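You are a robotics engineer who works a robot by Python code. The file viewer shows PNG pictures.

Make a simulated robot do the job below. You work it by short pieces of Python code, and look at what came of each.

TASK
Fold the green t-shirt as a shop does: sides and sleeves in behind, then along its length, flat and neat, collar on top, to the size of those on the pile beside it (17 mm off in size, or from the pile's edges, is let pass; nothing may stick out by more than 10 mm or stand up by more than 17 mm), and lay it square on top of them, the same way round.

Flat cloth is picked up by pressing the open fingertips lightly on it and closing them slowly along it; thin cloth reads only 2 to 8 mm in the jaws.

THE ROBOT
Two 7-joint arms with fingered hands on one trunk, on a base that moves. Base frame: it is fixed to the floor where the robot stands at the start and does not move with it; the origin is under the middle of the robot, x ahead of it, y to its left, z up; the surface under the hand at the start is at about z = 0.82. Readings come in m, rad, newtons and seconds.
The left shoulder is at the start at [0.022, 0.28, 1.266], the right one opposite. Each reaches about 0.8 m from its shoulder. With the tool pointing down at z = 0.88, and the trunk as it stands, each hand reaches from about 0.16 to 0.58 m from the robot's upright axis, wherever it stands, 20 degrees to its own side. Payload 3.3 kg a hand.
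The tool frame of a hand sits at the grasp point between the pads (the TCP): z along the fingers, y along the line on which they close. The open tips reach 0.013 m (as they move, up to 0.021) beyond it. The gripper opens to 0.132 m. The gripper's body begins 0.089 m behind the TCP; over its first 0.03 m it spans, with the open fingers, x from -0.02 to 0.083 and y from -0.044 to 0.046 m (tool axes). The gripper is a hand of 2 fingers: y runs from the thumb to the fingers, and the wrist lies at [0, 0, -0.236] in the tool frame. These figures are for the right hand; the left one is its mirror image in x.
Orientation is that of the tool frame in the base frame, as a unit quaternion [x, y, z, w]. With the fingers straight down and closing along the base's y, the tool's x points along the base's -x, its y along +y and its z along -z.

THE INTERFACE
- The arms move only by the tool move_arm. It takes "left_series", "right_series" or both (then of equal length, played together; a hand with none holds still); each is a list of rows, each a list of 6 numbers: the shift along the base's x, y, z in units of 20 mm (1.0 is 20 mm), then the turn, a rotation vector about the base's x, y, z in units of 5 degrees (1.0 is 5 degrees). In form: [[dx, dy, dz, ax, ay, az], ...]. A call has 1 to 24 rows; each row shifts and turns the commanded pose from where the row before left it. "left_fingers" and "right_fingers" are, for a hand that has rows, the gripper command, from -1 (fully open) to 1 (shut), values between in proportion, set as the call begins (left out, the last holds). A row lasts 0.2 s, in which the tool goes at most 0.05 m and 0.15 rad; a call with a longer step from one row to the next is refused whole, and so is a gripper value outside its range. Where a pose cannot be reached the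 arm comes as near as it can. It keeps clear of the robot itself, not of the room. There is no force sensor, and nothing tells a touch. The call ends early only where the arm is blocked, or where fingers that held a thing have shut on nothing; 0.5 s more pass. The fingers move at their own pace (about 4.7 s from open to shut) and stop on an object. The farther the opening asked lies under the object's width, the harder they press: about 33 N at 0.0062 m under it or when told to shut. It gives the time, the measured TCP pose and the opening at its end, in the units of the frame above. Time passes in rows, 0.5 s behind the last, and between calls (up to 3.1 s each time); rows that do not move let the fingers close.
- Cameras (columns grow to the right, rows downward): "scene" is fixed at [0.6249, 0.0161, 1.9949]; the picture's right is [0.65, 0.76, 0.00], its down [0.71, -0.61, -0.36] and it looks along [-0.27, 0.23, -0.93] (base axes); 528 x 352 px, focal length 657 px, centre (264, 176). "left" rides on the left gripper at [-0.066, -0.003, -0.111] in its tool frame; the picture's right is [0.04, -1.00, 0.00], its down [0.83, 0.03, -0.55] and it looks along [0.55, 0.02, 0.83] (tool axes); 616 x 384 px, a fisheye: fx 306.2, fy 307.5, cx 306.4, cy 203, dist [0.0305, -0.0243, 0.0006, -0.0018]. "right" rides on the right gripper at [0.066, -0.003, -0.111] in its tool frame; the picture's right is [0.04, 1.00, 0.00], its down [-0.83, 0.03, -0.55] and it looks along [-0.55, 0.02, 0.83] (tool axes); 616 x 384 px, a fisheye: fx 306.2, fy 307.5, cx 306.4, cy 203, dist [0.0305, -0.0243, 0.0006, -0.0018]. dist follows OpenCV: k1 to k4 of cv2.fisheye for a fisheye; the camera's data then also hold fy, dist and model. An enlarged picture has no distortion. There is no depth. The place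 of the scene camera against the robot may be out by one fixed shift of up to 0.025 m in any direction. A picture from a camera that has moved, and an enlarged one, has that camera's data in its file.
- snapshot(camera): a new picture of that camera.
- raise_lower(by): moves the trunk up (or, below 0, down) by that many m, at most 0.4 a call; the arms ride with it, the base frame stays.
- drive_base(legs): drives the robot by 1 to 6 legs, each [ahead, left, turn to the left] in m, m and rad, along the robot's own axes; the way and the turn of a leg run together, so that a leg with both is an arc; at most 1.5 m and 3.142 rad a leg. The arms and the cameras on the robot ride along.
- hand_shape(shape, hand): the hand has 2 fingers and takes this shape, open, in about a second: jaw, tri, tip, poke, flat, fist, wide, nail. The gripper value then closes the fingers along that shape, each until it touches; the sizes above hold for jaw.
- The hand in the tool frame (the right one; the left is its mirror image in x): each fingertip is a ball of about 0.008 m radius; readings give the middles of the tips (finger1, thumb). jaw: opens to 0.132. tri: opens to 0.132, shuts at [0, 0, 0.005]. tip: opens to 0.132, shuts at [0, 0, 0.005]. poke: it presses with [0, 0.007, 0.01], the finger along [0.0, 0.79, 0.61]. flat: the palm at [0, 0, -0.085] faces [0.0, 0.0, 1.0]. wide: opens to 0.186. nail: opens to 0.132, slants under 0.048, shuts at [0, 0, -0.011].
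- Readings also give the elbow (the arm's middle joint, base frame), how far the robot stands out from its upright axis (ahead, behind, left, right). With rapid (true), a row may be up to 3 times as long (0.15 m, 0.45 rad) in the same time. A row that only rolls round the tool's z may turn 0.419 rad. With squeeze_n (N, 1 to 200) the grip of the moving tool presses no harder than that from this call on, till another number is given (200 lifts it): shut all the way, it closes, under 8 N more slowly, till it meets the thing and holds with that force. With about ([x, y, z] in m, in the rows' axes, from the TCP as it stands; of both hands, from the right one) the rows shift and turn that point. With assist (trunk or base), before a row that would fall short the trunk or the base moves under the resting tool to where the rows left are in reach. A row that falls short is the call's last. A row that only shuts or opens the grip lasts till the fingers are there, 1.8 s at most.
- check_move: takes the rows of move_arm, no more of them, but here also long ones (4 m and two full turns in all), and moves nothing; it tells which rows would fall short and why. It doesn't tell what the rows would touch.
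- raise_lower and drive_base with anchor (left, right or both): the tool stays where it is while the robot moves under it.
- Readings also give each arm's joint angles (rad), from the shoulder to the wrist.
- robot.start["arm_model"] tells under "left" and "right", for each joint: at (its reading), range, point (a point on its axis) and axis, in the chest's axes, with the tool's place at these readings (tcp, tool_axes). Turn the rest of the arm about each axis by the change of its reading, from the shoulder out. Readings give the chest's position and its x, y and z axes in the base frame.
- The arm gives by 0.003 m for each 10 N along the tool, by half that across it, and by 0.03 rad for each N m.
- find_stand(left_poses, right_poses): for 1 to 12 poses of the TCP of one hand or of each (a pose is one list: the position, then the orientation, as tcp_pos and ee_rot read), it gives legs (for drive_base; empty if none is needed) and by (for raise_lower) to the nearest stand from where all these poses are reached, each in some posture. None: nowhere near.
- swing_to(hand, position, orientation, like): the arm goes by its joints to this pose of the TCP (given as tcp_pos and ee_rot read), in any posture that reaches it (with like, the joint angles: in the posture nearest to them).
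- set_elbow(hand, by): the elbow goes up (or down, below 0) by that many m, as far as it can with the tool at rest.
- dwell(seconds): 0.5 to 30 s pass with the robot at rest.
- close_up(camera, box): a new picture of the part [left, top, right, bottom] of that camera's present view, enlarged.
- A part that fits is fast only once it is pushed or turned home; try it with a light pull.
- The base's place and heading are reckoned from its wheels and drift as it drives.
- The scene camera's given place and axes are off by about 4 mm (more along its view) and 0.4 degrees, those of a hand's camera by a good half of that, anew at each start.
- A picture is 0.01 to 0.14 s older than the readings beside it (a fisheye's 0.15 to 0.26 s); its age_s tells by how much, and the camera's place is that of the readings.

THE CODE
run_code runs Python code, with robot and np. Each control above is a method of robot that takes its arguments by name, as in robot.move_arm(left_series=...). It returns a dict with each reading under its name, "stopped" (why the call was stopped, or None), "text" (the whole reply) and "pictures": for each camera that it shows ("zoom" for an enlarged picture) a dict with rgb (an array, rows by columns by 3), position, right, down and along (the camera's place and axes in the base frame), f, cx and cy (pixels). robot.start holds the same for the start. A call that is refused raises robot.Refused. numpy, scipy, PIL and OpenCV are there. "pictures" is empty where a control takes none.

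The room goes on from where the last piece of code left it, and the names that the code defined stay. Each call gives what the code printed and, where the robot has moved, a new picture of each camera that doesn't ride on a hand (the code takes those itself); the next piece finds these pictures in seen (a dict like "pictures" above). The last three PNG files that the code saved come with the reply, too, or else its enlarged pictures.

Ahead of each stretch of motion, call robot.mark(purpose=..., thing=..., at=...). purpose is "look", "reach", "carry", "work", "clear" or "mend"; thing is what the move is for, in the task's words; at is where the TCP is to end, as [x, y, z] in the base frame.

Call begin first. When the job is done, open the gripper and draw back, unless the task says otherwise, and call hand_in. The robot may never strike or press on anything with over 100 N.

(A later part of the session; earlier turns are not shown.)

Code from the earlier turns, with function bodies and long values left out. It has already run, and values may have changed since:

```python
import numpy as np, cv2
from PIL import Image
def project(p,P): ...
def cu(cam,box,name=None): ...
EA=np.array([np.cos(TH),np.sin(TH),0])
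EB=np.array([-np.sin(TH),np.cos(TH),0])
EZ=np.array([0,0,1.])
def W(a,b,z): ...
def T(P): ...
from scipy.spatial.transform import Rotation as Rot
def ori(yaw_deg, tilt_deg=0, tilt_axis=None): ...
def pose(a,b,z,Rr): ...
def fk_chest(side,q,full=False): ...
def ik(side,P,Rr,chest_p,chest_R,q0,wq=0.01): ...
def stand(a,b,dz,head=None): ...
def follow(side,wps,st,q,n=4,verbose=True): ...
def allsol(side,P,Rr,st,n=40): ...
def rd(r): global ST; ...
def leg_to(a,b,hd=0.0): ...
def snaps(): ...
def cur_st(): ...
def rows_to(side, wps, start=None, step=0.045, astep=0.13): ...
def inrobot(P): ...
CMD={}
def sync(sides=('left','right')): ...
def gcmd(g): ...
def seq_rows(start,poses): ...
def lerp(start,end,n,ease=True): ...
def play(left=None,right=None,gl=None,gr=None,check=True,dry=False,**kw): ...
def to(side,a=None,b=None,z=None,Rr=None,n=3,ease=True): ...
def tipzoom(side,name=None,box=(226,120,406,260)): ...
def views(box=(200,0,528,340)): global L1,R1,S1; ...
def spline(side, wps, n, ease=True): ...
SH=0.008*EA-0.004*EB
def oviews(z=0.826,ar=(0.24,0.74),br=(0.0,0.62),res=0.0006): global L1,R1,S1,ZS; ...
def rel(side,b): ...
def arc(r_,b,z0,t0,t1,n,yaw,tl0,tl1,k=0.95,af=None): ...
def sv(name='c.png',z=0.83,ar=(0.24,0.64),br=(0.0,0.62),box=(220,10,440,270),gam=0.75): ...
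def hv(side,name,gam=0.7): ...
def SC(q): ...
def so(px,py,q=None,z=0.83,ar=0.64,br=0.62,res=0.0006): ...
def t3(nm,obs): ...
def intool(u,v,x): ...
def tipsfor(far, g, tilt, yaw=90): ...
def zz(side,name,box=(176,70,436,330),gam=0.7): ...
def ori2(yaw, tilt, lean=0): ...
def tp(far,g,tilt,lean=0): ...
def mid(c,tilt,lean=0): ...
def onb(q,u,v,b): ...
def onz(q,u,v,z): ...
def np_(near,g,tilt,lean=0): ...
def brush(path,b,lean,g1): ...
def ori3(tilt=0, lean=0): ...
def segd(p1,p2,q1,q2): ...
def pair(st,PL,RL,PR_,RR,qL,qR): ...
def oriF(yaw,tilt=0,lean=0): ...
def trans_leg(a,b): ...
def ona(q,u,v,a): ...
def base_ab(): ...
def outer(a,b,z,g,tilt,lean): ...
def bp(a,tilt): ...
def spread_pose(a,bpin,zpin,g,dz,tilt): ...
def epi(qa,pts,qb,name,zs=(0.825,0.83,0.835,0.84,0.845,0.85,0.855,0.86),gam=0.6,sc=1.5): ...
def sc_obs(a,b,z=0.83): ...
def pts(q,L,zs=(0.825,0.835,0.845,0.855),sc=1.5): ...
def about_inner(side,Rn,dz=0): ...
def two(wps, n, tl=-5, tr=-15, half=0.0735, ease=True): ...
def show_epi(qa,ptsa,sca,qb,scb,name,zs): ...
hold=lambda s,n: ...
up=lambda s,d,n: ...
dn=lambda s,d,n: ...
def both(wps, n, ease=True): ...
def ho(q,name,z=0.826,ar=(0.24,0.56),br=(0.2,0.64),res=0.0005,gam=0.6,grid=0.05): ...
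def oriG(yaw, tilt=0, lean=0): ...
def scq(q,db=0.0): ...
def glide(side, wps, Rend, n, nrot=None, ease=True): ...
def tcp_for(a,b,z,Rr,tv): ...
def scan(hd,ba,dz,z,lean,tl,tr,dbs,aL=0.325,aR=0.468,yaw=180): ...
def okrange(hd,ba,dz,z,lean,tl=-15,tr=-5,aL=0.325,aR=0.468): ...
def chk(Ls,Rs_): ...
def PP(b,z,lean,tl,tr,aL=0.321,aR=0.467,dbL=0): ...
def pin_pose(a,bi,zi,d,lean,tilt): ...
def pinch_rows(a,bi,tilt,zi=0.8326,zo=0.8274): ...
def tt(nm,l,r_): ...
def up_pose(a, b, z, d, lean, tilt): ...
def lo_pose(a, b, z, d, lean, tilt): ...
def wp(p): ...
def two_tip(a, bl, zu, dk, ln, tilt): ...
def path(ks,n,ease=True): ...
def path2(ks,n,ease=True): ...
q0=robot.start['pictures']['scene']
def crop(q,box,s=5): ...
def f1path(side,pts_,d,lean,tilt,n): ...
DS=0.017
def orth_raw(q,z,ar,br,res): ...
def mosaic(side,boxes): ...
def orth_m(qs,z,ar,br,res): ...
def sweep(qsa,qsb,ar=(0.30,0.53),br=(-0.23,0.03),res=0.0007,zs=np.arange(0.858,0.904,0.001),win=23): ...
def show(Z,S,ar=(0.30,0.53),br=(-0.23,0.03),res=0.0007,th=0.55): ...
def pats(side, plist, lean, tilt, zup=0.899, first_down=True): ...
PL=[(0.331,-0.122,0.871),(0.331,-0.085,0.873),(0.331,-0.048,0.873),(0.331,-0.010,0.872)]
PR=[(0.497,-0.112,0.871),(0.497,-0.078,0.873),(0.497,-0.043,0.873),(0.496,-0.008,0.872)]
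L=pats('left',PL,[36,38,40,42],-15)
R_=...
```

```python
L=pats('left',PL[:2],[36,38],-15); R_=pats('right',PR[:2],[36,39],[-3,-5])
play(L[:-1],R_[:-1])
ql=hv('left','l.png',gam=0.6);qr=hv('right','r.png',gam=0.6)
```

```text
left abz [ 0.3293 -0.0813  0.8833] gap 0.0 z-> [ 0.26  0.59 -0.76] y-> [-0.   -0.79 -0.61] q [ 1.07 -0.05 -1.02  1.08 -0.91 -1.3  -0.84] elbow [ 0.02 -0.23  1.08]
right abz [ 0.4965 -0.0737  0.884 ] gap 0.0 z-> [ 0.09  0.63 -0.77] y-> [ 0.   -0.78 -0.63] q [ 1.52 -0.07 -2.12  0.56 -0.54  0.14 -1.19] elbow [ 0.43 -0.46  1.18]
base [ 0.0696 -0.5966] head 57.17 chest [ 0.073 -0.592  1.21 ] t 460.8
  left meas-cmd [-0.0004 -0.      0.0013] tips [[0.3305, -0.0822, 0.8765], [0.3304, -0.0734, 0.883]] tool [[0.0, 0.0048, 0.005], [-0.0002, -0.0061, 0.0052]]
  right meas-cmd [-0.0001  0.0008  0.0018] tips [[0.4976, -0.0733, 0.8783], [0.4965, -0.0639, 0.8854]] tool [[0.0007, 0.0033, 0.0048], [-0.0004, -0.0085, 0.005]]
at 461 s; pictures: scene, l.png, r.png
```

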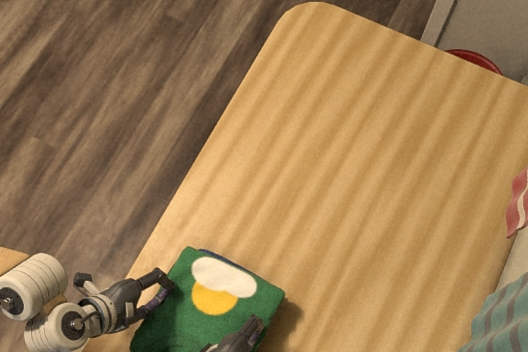

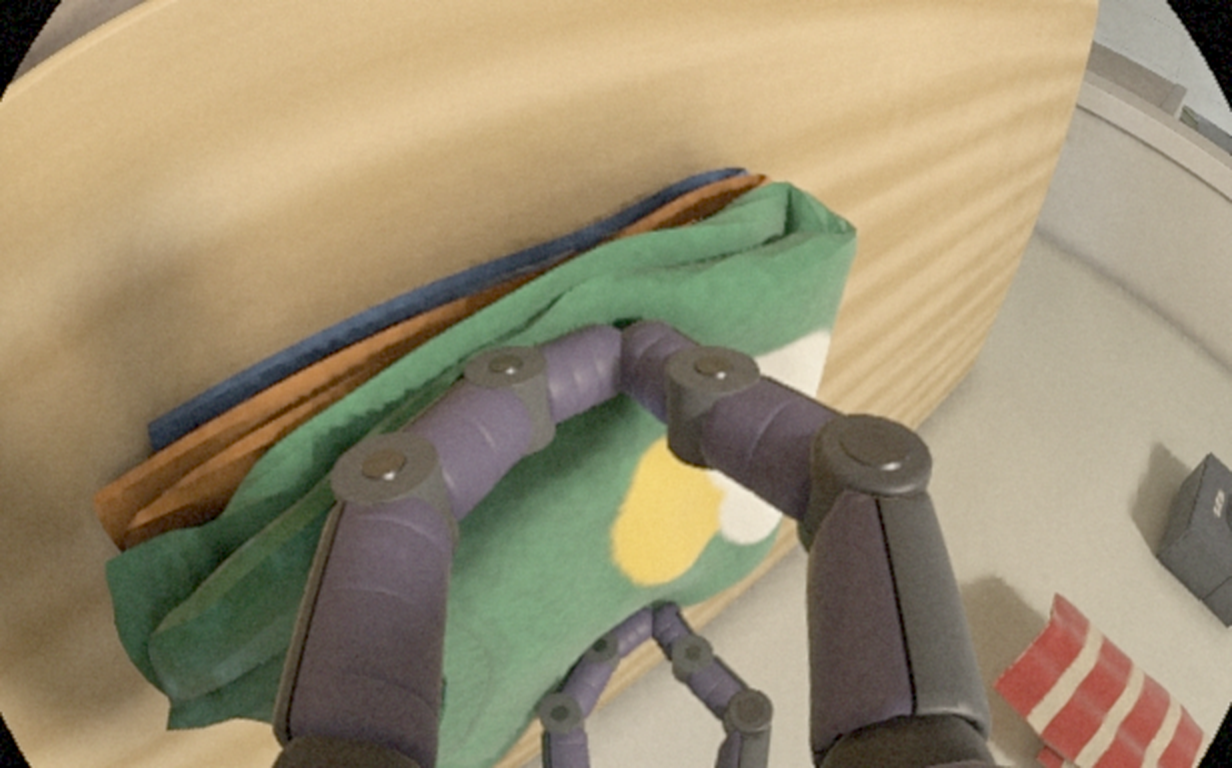

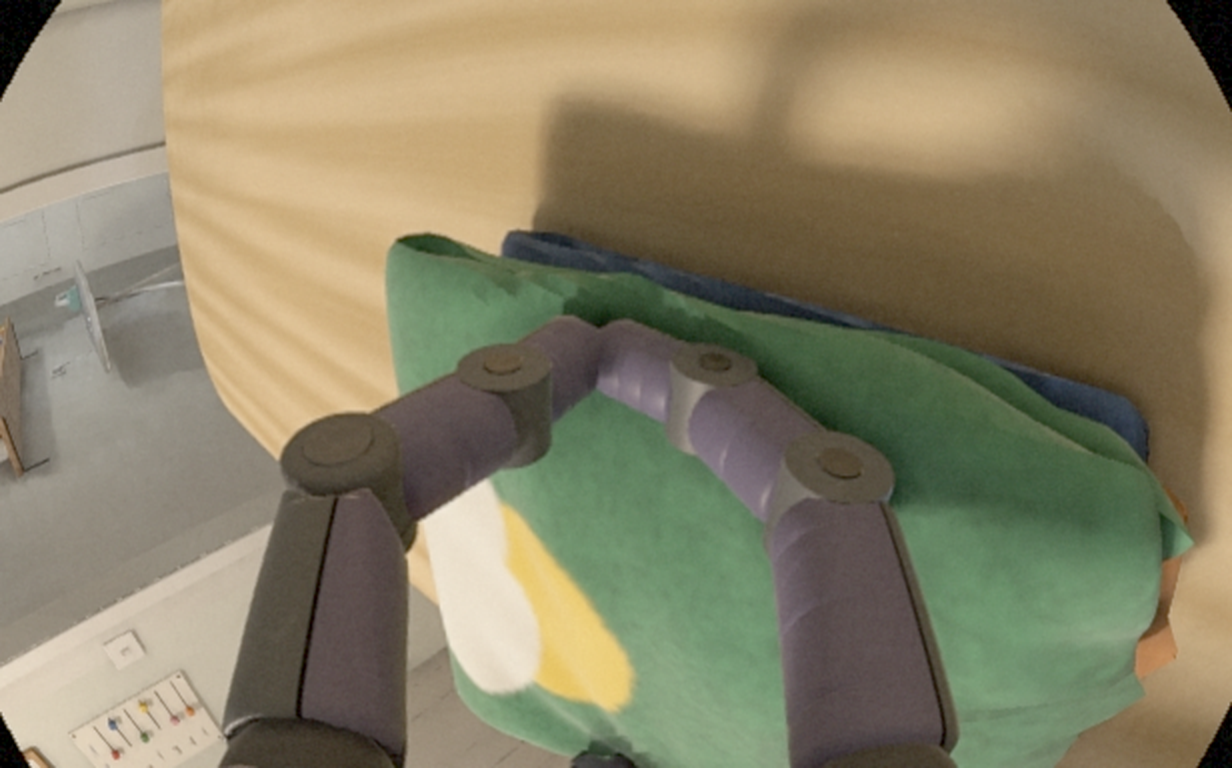

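```python
L=f1path('left',[(0.331,-0.083,0.905)],DS,36,-15,3); R_=f1path('right',[(0.496,-0.079,0.905)],DS,37,-5,3)
robot.mark(purpose='work',thing="green t-shirt's main fold",at=[float(x) for x in up_pose(0.496,-0.008,0.874,DS,37,-5)[0]])
play(L,R_)
r=robot.drive_base(legs=[trans_leg(0.07,-0.525)]); rd(r); sync()
ql=hv('left','l.png',gam=0.6);qr=hv('right','r.png',gam=0.6)
sv('c.png',z=0.876,ar=(0.22,0.62),br=(-0.25,0.20),box=(110,130,340,352))
```

```text
left abz [ 0.3294 -0.0789  0.9134] gap 0.0 z-> [ 0.26  0.57 -0.78] y-> [-0.   -0.81 -0.59] q [ 1.08 -0.08 -0.84  1.09 -1.06 -1.37 -0.83] elbow [ 0.02 -0.23  1.09]
right abz [ 0.4957 -0.0751  0.9142] gap 0.0 z-> [ 0.08  0.6  -0.8 ] y-> [ 0.  -0.8 -0.6] q [ 1.61 -0.07 -2.11  0.59 -0.63  0.18 -1.18] elbow [ 0.44 -0.46  1.2 ]
base [ 0.0696 -0.5966] head 57.17 chest [ 0.074 -0.591  1.21 ] t 462.7
  left meas-cmd [-0.0003  0.0001 -0.0005] tips [[0.3308, -0.0807, 0.9059], [0.3298, -0.0711, 0.9147]] tool [[0.0, 0.0058, 0.0052], [-0.0005, -0.0071, 0.0035]]
  right meas-cmd [0.0001 0.0001 0.0001] tips [[0.4962, -0.0759, 0.9076], [0.4961, -0.0665, 0.9158]] tool [[0.0001, 0.0046, 0.0048], [0.0001, -0.0078, 0.0039]]
left abz [ 0.3287 -0.0074  0.9135] gap 0.0002 z-> [ 0.26  0.57 -0.78] y-> [ 0.   -0.81 -0.59] q [ 1.08 -0.08 -0.84  1.09 -1.07 -1.37 -0.83] elbow [ 0.02 -0.16  1.09]
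right abz [ 0.4948 -0.0037  0.9137] gap 0.0002 z-> [ 0.08  0.6  -0.8 ] y-> [ 0.  -0.8 -0.6] q [ 1.61 -0.07 -2.1   0.6  -0.63  0.18 -1.18] elbow [ 0.43 -0.39  1.2 ]
base [ 0.0679 -0.5301] head 57.57 chest [ 0.074 -0.519  1.21 ] t 464.5
at 464 s; pictures: scene, l.png, r.png, c.png
```

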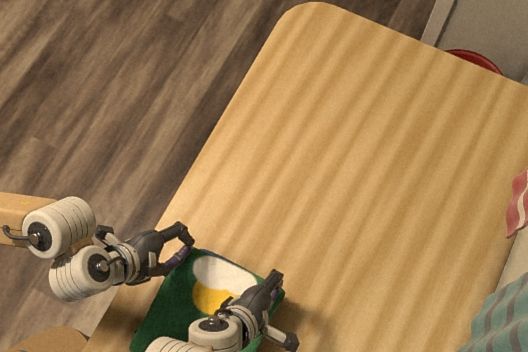

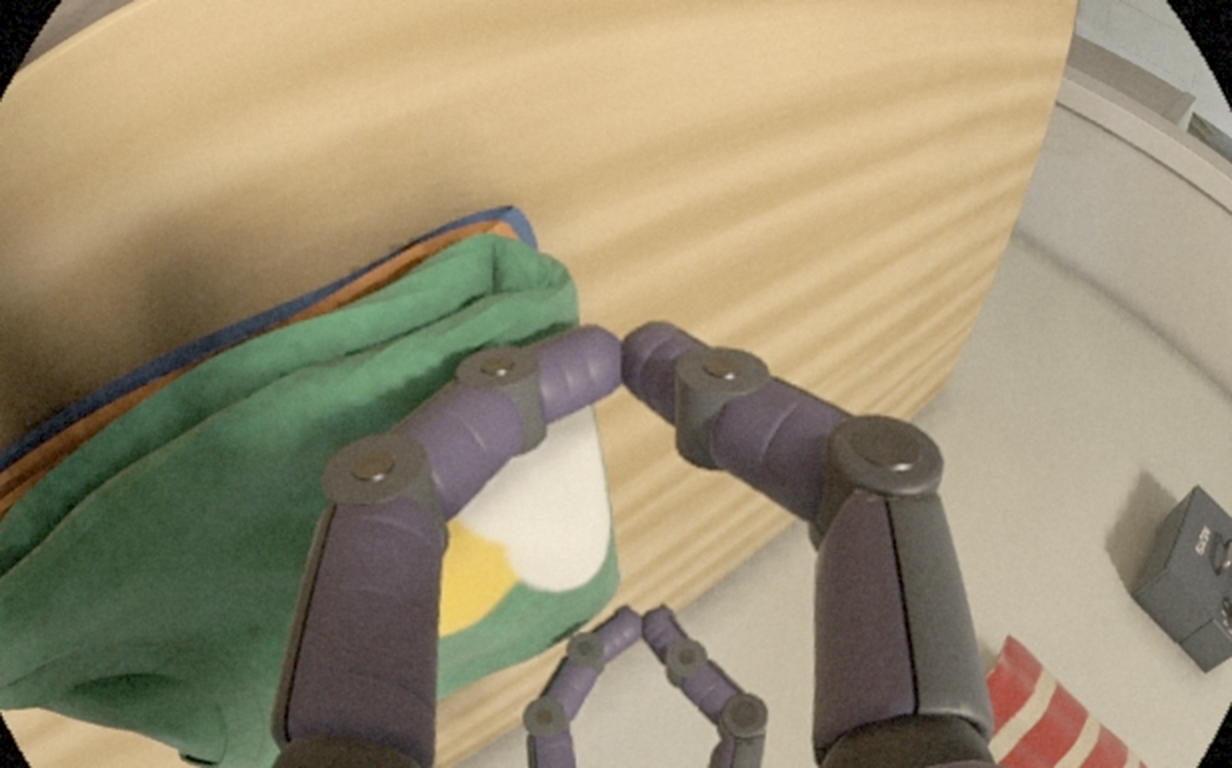

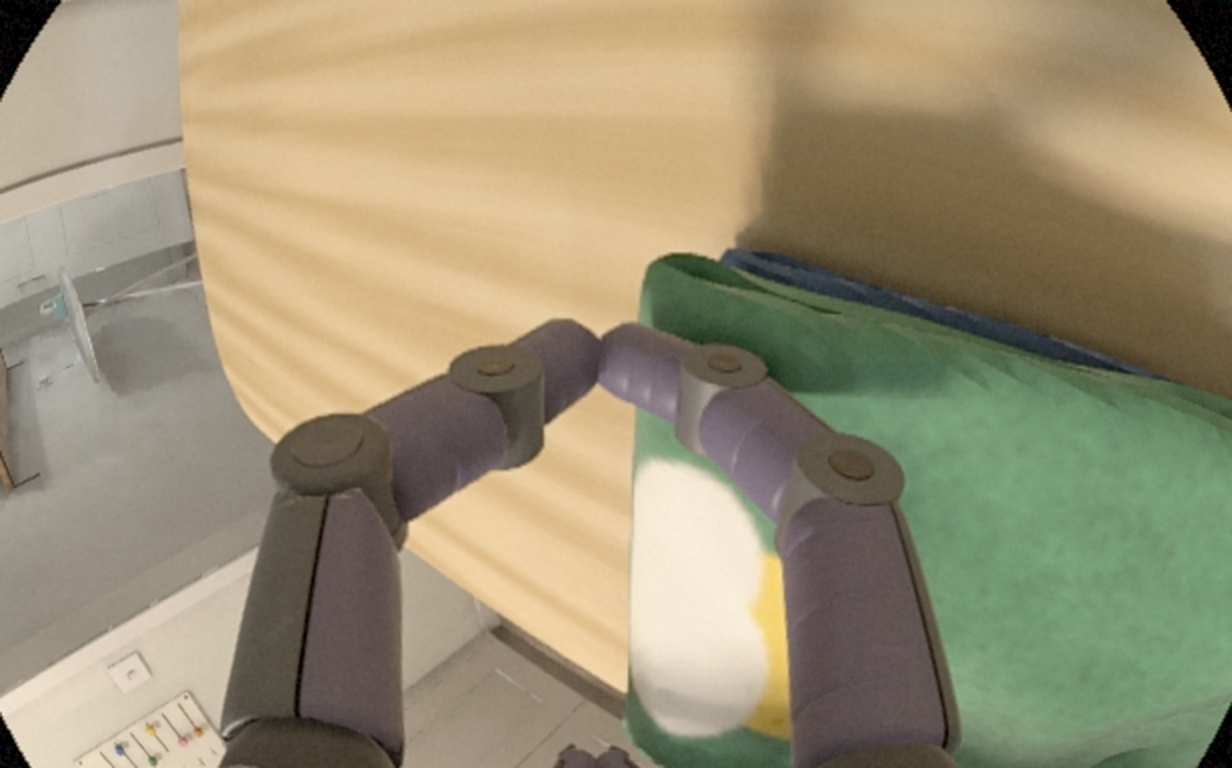

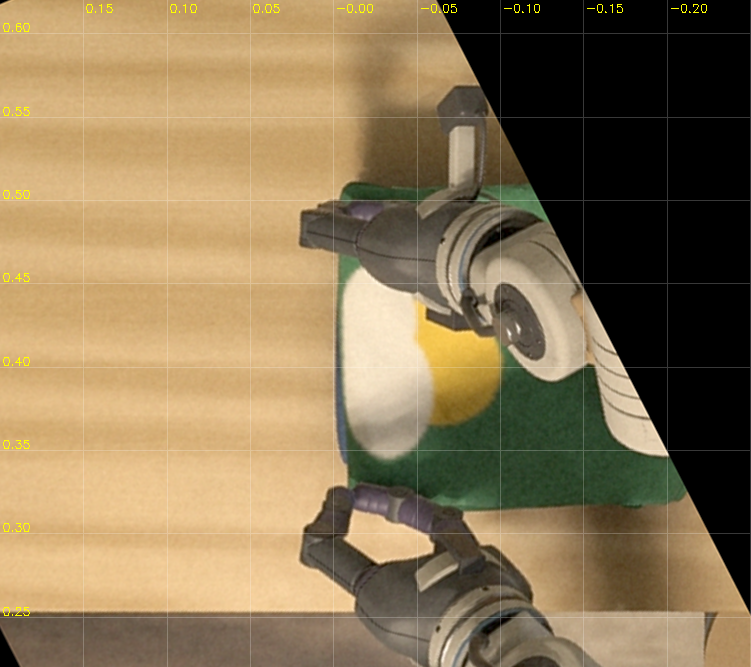

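```python
from scipy.ndimage import map_coordinates
def prof(q,b,z,a0,a1,wb=0.006):
    As=np.arange(a0,a1,0.0002); acc=0
    for bb in np.linspace(b-wb,b+wb,7):
        P=As[:,None]*EA+bb*EB+z*EZ+np.asarray(SH); uv=project(q,P)
        acc=acc+np.stack([map_coordinates(q['rgb'][...,c].astype(float),[uv[:,1]-0.5,uv[:,0]-0.5],order=1) for c in range(3)],-1)
    return As,acc/7
def edge(q,b,z,a0,a1,ch):
    As,p=prof(q,b,z,a0,a1); s=ch(p); lo=s[:12].mean(); hi=s[-12:].mean(); f=(s-lo)/(hi-lo)
    k=np.argmax(f>0.5); return As[k]
print('orange at start (z 0.852)')
for b in np.arange(-0.005,-0.185,-0.02):
    n=edge(q0,b,0.852,0.312,0.333,lambda p:p[:,2]/p[:,0])
    f=edge(q0,b,0.852,0.487,0.5035,lambda p:p[:,0]) if b>-0.11 else np.nan
    print('%.3f near %.4f far %.4f w %.4f'%(b,n,f,f-n))
qs=cu('scene',[110,200,320,352])
print('green now (z 0.876)')
for b in np.arange(-0.02,-0.205,-0.015):
    n=edge(qs,b,0.876,0.305,0.328,lambda p:p[:,0])
    f=edge(qs,b,0.876,0.503,0.518,lambda p:p[:,0]/p[:,1]) if b>-0.11 else np.nan
    print('%.3f near %.4f far %.4f'%(b,n,f))
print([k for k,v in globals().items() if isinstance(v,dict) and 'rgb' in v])
qb=mosaic('right',[(300,100,460,260),(440,120,600,280)])
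Image.fromarray((255*(orth_m(qb,0.876,(0.46,0.54),(-0.16,0.03),0.0002)/255)**0.6).astype(np.uint8)).save('r.png')
```

```text
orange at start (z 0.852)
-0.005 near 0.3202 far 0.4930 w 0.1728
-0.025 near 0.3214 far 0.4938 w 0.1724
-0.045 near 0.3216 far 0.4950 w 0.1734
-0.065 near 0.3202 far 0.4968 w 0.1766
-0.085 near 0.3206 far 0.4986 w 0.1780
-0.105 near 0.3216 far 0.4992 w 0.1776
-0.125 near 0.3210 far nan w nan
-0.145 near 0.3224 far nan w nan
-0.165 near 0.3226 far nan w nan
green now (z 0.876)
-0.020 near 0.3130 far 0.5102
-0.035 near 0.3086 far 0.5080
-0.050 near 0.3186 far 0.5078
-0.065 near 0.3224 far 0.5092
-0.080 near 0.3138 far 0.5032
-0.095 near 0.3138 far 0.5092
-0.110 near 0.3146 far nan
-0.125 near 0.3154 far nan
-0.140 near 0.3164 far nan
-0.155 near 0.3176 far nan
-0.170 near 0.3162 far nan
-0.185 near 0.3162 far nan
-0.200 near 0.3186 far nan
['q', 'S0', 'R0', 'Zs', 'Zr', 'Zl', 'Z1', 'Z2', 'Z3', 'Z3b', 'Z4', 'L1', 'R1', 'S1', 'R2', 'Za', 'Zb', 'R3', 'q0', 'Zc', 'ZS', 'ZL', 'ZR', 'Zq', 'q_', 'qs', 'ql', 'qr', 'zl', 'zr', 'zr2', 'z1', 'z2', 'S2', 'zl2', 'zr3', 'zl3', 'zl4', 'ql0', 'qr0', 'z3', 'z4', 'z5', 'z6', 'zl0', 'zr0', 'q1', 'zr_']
at 464 s; pictures: r.png
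```

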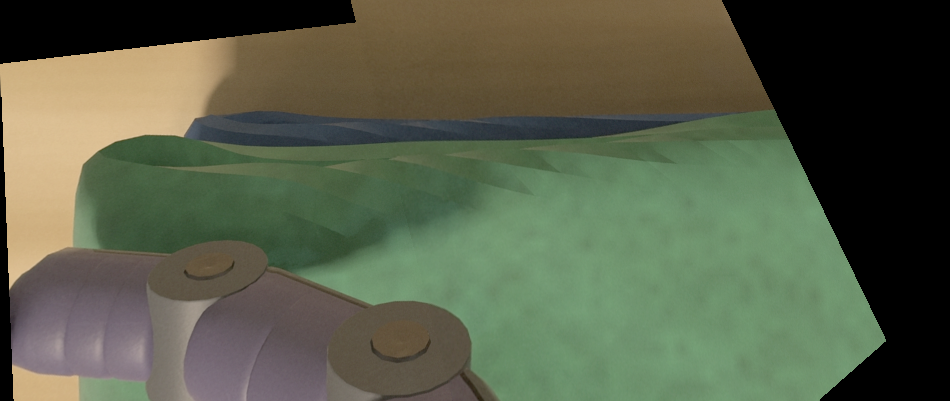

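```python
t3('cloud notch',[(ql,508/2,545/2),(qr,752/2,612/2)])
t3('far junction',[(ql,519/2,581/2),(qr,763/2,553/2)])
t3('near junction',[(ql,452/2,518/2),(qr,745/2,727/2)])
print('far edge by L',[ona(ql,u/2,v/2,0.503).tolist() for u,v in [(615,595),(590,620),(550,645),(500,672),(445,695)]])
print(T(ql['position']),T(qr['position']))
zl=zz('left','l.png',box=(60,90,300,330),gam=0.5)
qa=mosaic('left',[(0,150,200,350),(120,80,320,280)])
def side_view(qs,a,br,zr_,res=0.00025):
    Zs_=np.arange(zr_[1],zr_[0],-res); Bs=np.arange(br[1],br[0],-res); Zz,B=np.meshgrid(Zs_,Bs,indexing='ij')
    P=a*EA+B[...,None]*EB+Zz[...,None]*EZ; out=None
    for q in qs:
        uv=project(q,P).astype(np.float32); im=cv2.remap(np.ascontiguousarray(q['rgb']),uv[...,0]-0.5,uv[...,1]-0.5,cv2.INTER_LINEAR)
        ok=cv2.erode((im.sum(-1)>0).astype(np.uint8),np.ones((3,3)))>0
        if out is None: out=np.zeros_like(im)
        out[ok]=im[ok]
    out=(255*(out/255.)**0.5).astype(np.uint8)
    for z in np.arange(np.ceil(zr_[0]*100)/100,zr_[1],0.01):
        r=int((zr_[1]-z)/res); cv2.line(out,(0,r),(out.shape[1],r),(255,255,255),1); cv2.putText(out,'%.2f'%z,(2,r-2),0,0.4,(255,0,0),1)
    for b in np.arange(np.ceil(br[0]*50)/50,br[1],0.02):
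        c=int((br[1]-b)/res); cv2.putText(out,'%.2f'%b,(c,12),0,0.4,(255,0,0),1); cv2.line(out,(c,0),(c,20),(255,0,0),1)
    return out
Image.fromarray(side_view(qa,0.320,(-0.22,0.03),(0.815,0.905))).save('c.png')
```

```text
cloud notch [ 0.4175 -0.0347  0.8835] [0.0014 0.0014]
far junction [ 0.4422 -0.035   0.8853] [0.0003 0.0003]
near junction [ 0.3751 -0.0474  0.8917] [0. 0.]
far edge by L [[0.503, 0.0045, 0.8887], [0.503, -0.0122, 0.8919], [0.503, -0.034, 0.8911], [0.503, -0.0598, 0.8888], [0.503, -0.0867, 0.8841]]
[ 0.23487807 -0.05742042  0.9883    ] [ 0.55064193 -0.07073474  1.0076    ]
at 464 s; pictures: l.png, c.png
```

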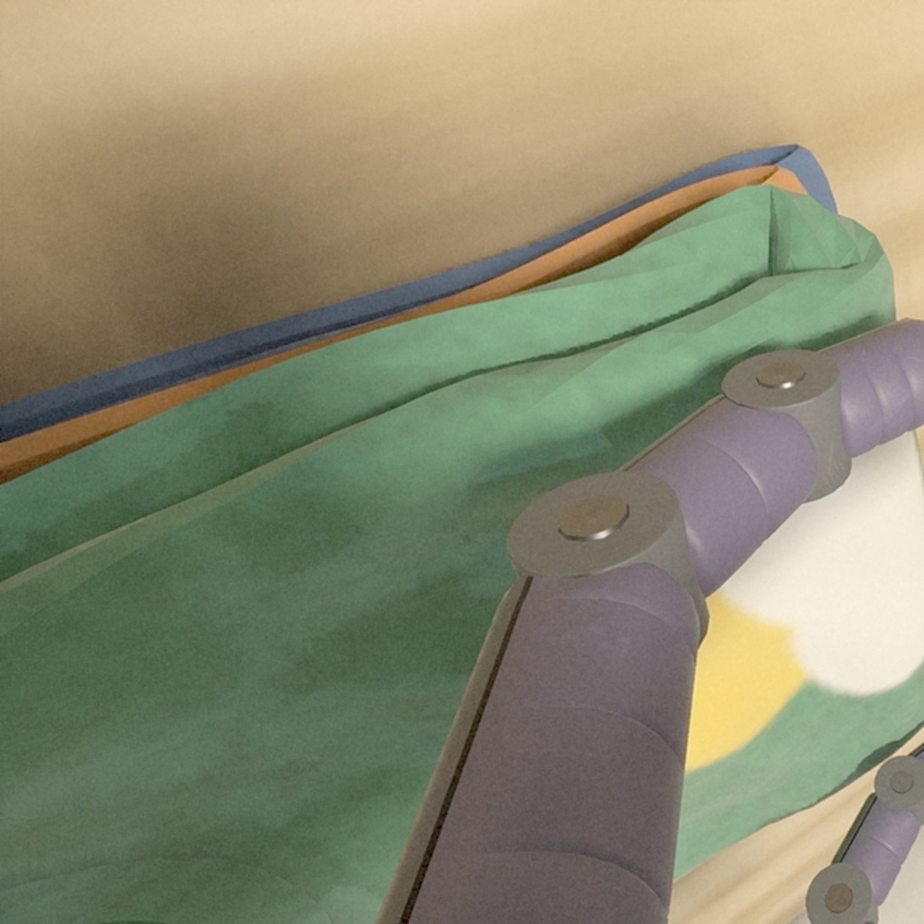

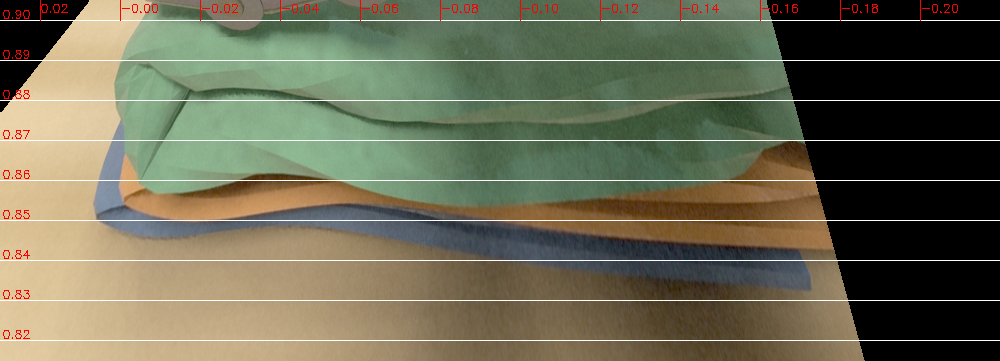

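```python
L=f1path('left',[(0.348,-0.010,0.900),(0.352,-0.010,0.873)],DS,34,-18,5)
R_=f1path('right',[(0.478,-0.008,0.900),(0.474,-0.008,0.873)],DS,35,-5,5)
robot.mark(purpose='work',thing="green t-shirt's main fold",at=[float(x) for x in R_[-1][0]])
play(L,R_)
ql=hv('left','l.png',gam=0.6);qr=hv('right','r.png',gam=0.6)
```

```text
left abz [ 0.3501 -0.0066  0.8837] gap 0.0 z-> [ 0.31  0.53 -0.79] y-> [ 0.   -0.83 -0.56] q [ 1.11 -0.08 -1.01  0.98 -0.85 -1.17 -0.91] elbow [ 0.02 -0.16  1.09]
right abz [ 0.4733 -0.0038  0.8839] gap 0.0 z-> [ 0.09  0.57 -0.82] y-> [ 0.01 -0.82 -0.57] q [ 1.52 -0.18 -2.17  0.43 -0.63  0.23 -1.17] elbow [ 0.4  -0.38  1.18]
base [ 0.068  -0.5303] head 57.57 chest [ 0.073 -0.52   1.21 ] t 465.9
  left meas-cmd [-0.0004 -0.001   0.002 ] tips [[0.3512, -0.0076, 0.8782], [0.3512, 0.0005, 0.8849]] tool [[-0.0002, 0.0039, 0.0041], [0.0001, -0.0066, 0.0032]]
  right meas-cmd [-0.0003  0.0001  0.0019] tips [[0.4739, -0.0039, 0.879], [0.4737, 0.0048, 0.8852]] tool [[0.0003, 0.0029, 0.004], [0.0001, -0.0078, 0.0039]]
at 466 s; pictures: scene, l.png, r.png
```

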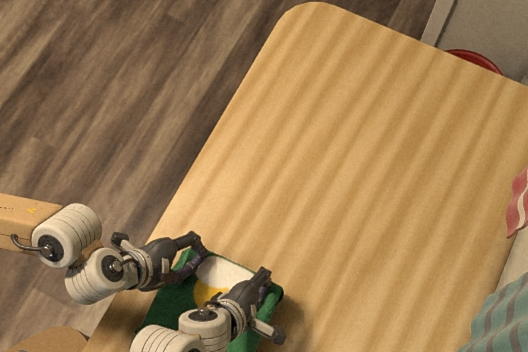

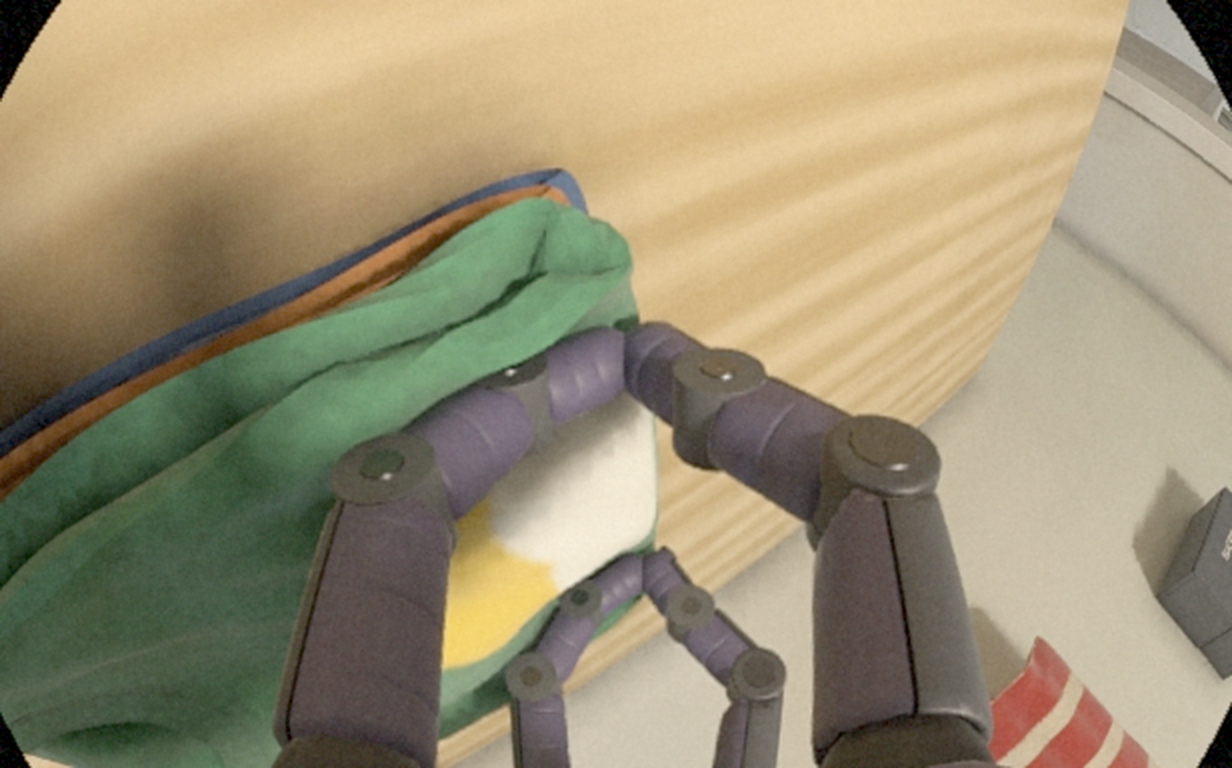

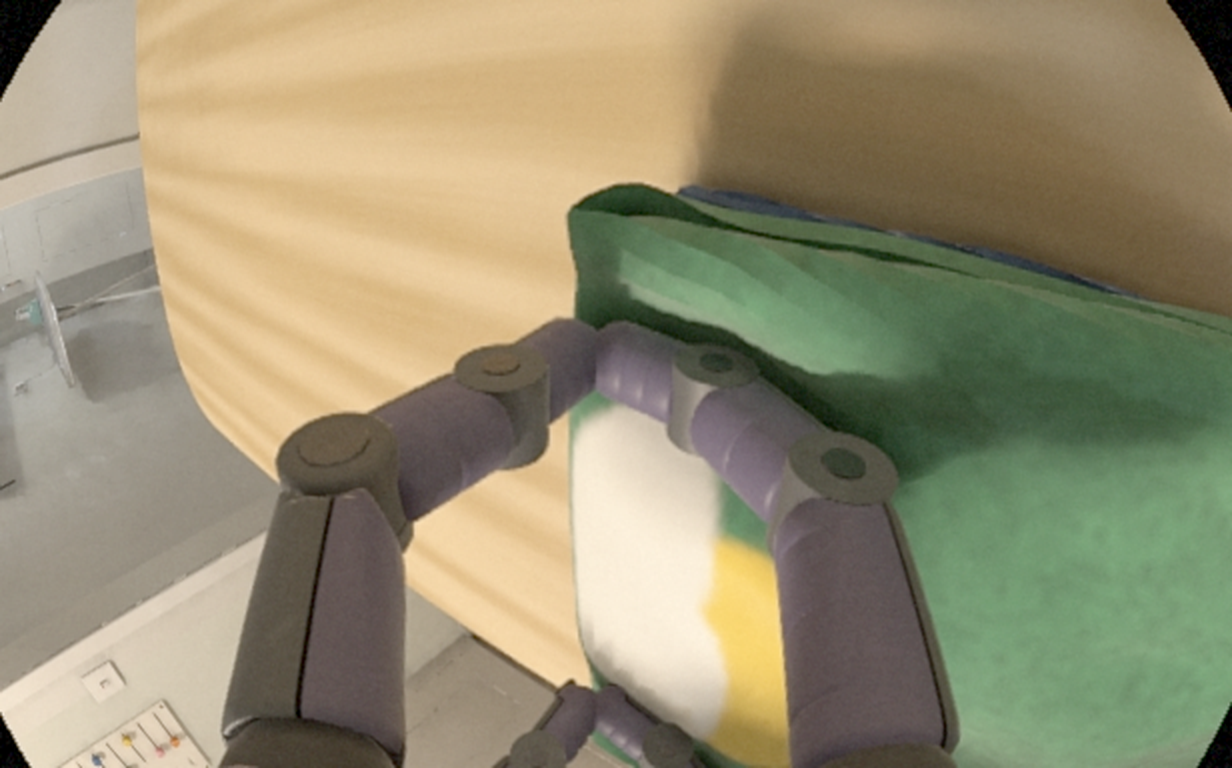

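```python
L=f1path('left',[(0.350,-0.013,0.900),(0.315,-0.060,0.908),(0.302,-0.083,0.890),(0.302,-0.085,0.862)],DS,36,-10,10)
R_=f1path('right',[(0.476,-0.011,0.900),(0.515,-0.065,0.908),(0.530,-0.090,0.890),(0.530,-0.092,0.863)],DS,37,6,10)
print(chk(L,R_))
robot.mark(purpose='reach',thing="green t-shirt's sides",at=[float(x) for x in R_[-1][0]])
play(L,R_)
ql=hv('left','l.png',gam=0.6);qr=hv('right','r.png',gam=0.6)
sv('c.png',z=0.876,ar=(0.22,0.62),br=(-0.25,0.20),box=(110,130,340,352))
```

```text
OK
left abz [ 0.3013 -0.0818  0.8719] gap 0.0 z-> [ 0.18  0.58 -0.79] y-> [-0.   -0.81 -0.59] q [ 0.82 -0.16 -0.79  1.29 -1.07 -1.7  -0.82] elbow [ 0.02 -0.21  1.03]
right abz [ 0.5305 -0.0868  0.8724] gap 0.0 z-> [-0.1   0.6  -0.79] y-> [-0.  -0.8 -0.6] q [ 1.57  0.36 -2.02  1.05 -0.49  0.15 -1.31] elbow [ 0.54 -0.46  1.19]
base [ 0.068  -0.5303] head 57.57 chest [ 0.074 -0.52   1.21 ] t 469.3
  left meas-cmd [ 0.0001 -0.0008  0.0009] tips [[0.3023, -0.0839, 0.8646], [0.302, -0.0747, 0.8733]] tool [[0.0002, 0.006, 0.0048], [0.0001, -0.0066, 0.0032]]
  right meas-cmd [0.     0.0014 0.0003] tips [[0.5301, -0.0878, 0.8658], [0.5303, -0.0782, 0.874]] tool [[0.0001, 0.0048, 0.0047], [0.0001, -0.0078, 0.0039]]
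at 469 s; pictures: scene, l.png, r.png, c.png
```

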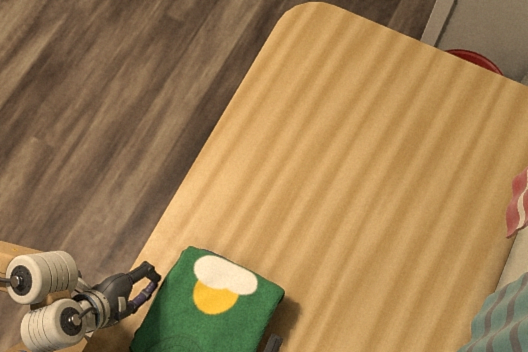

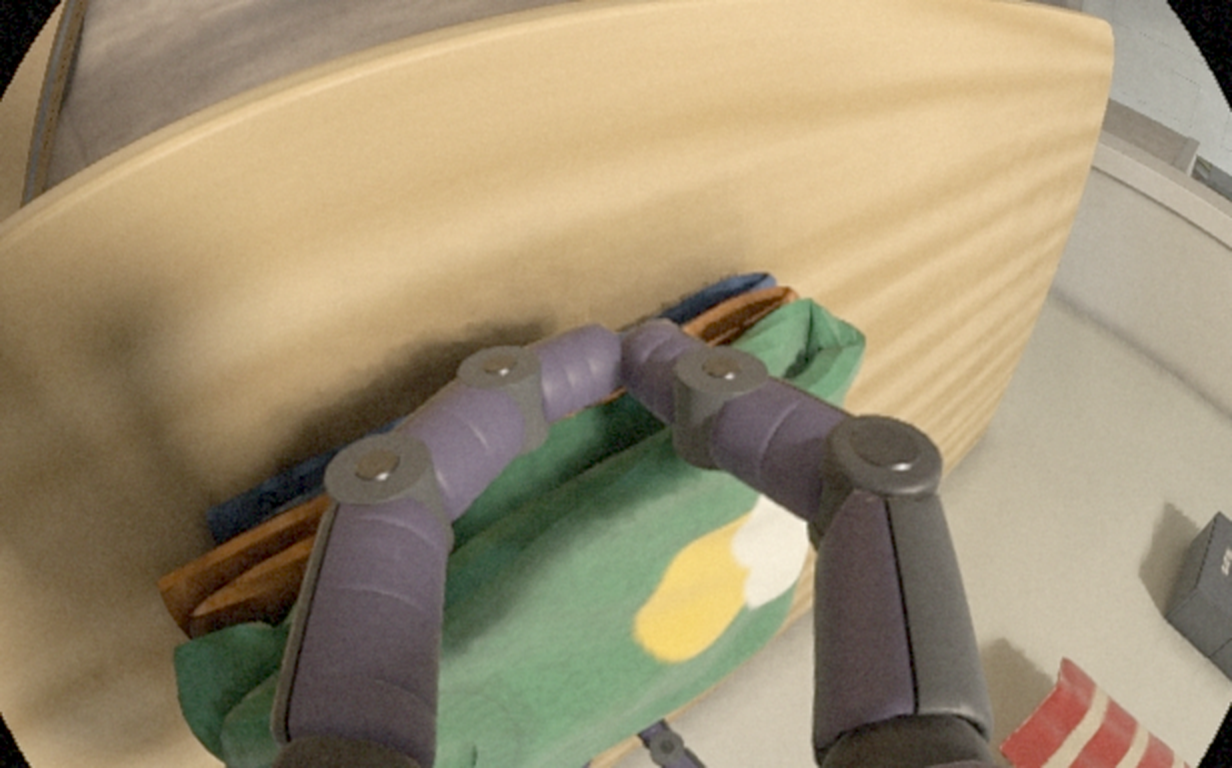

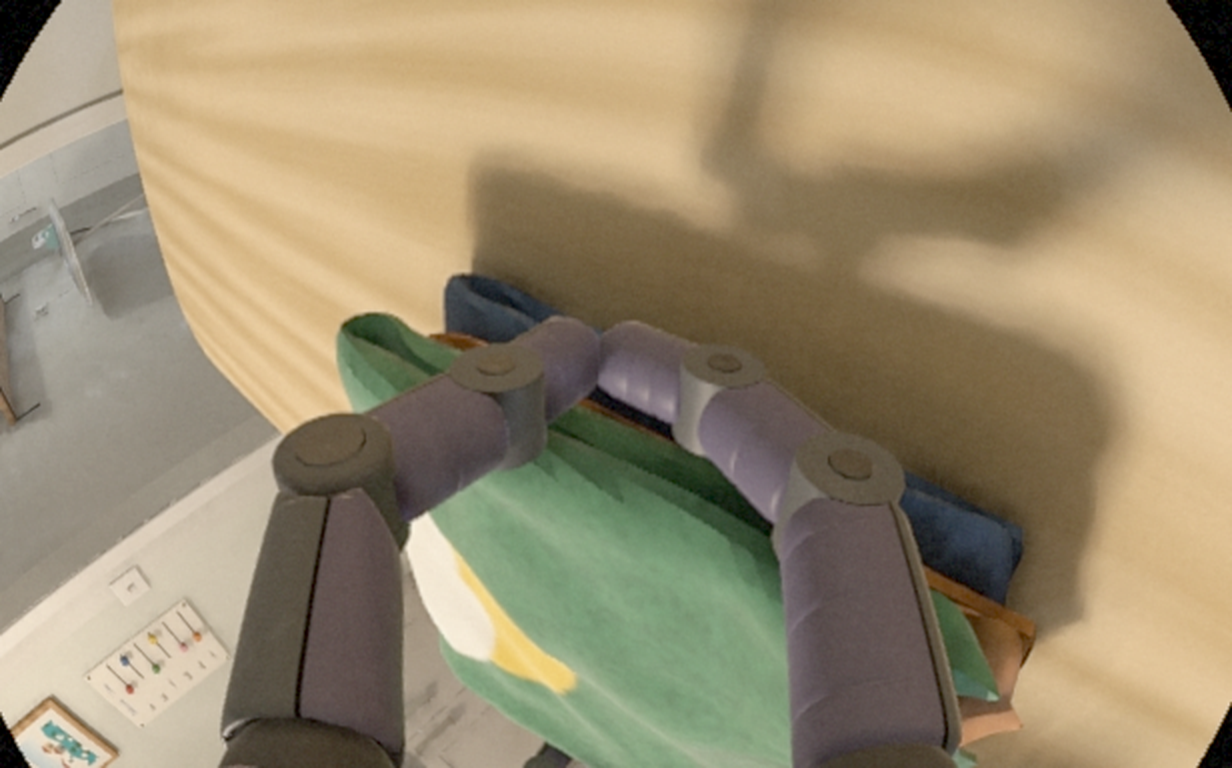

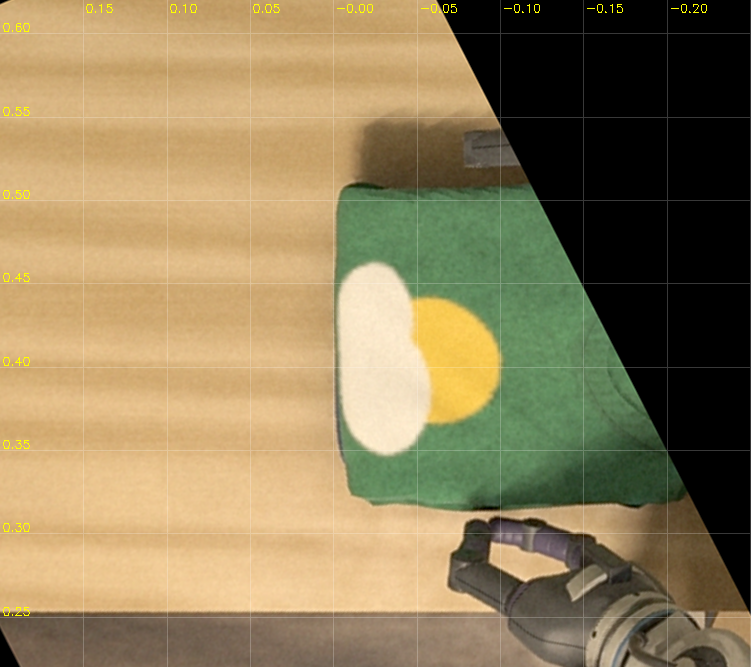

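```python
def gedges(q,z=0.872,bs=np.arange(-0.015,-0.2,-0.015)):
    out=[]
    for b in bs:
        As,p=prof(q,b,z,0.295,0.53,wb=0.004); g=(p[:,1]-p[:,0])/(p[:,1]+p[:,0]+1)
        m=g>0.06; idx=np.where(m)[0]
        out.append((b,As[idx[0]],As[idx[-1]] if b>-0.108 else np.nan))
    print('b   ',' '.join('%6.0f'%(o[0]*1000) for o in out)); print('near',' '.join('%6.1f'%(o[1]*1000) for o in out)); print('far ',' '.join('%6.1f'%(o[2]*1000) for o in out))
    return out
base_e=gedges(cu('scene',[110,200,320,352]))
L=f1path('left',[(0.309,-0.085,0.8625),(0.3185,-0.085,0.868)],DS,36,-10,5)
R_=f1path('right',[(0.522,-0.092,0.8635),(0.512,-0.092,0.869)],DS,37,6,5)
robot.mark(purpose='work',thing="green t-shirt's sides",at=[float(x) for x in R_[-1][0]])
play(L,R_)
gedges(cu('scene',[110,200,320,352]))
ql=hv('left','l.png',gam=0.6);qr=hv('right','r.png',gam=0.6)
sv('c.png',z=0.876,ar=(0.22,0.62),br=(-0.25,0.20),box=(110,130,340,352))
```

```text
b       -15    -30    -45    -60    -75    -90   -105   -120   -135   -150   -165   -180   -195
near  321.4  317.0  317.0  314.6  313.2  314.0  314.0  314.8  316.4  317.4  317.8  315.8  317.4
far   509.6  506.8  506.4  506.8  506.8  507.6  508.4    nan    nan    nan    nan    nan    nan
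left abz [ 0.3179 -0.0811  0.8777] gap 0.0 z-> [ 0.18  0.58 -0.79] y-> [-0.   -0.81 -0.59] q [ 0.88 -0.2  -0.83  1.2  -1.03 -1.66 -0.82] elbow [ 0.03 -0.21  1.04]
right abz [ 0.5127 -0.0871  0.8787] gap 0.0 z-> [-0.1   0.6  -0.79] y-> [-0.  -0.8 -0.6] q [ 1.58  0.37 -2.    1.13 -0.52  0.09 -1.28] elbow [ 0.54 -0.46  1.2 ]
base [ 0.068  -0.5303] head 57.57 chest [ 0.074 -0.52   1.21 ] t 471.4
  left meas-cmd [ 0.0003 -0.0001  0.0007] tips [[0.3183, -0.0824, 0.8709], [0.3189, -0.0737, 0.8765]] tool [[-0.0004, 0.0051, 0.0047], [0.0, -0.0053, 0.0054]]
  right meas-cmd [0.0002 0.0011 0.0006] tips [[0.5116, -0.0873, 0.8726], [0.5122, -0.0792, 0.879]] tool [[-0.0006, 0.0039, 0.0048], [-0.0001, -0.0065, 0.0045]]
b       -15    -30    -45    -60    -75    -90   -105   -120   -135   -150   -165   -180   -195
near  322.4  317.4  318.0  319.0  321.0  318.4  317.6  317.6  316.2  318.2  318.6  315.6  317.8
far   509.8  506.8  506.6  506.8  506.0  500.2  501.0    nan    nan    nan    nan    nan    nan
at 471 s; pictures: scene, l.png, r.png, c.png
```

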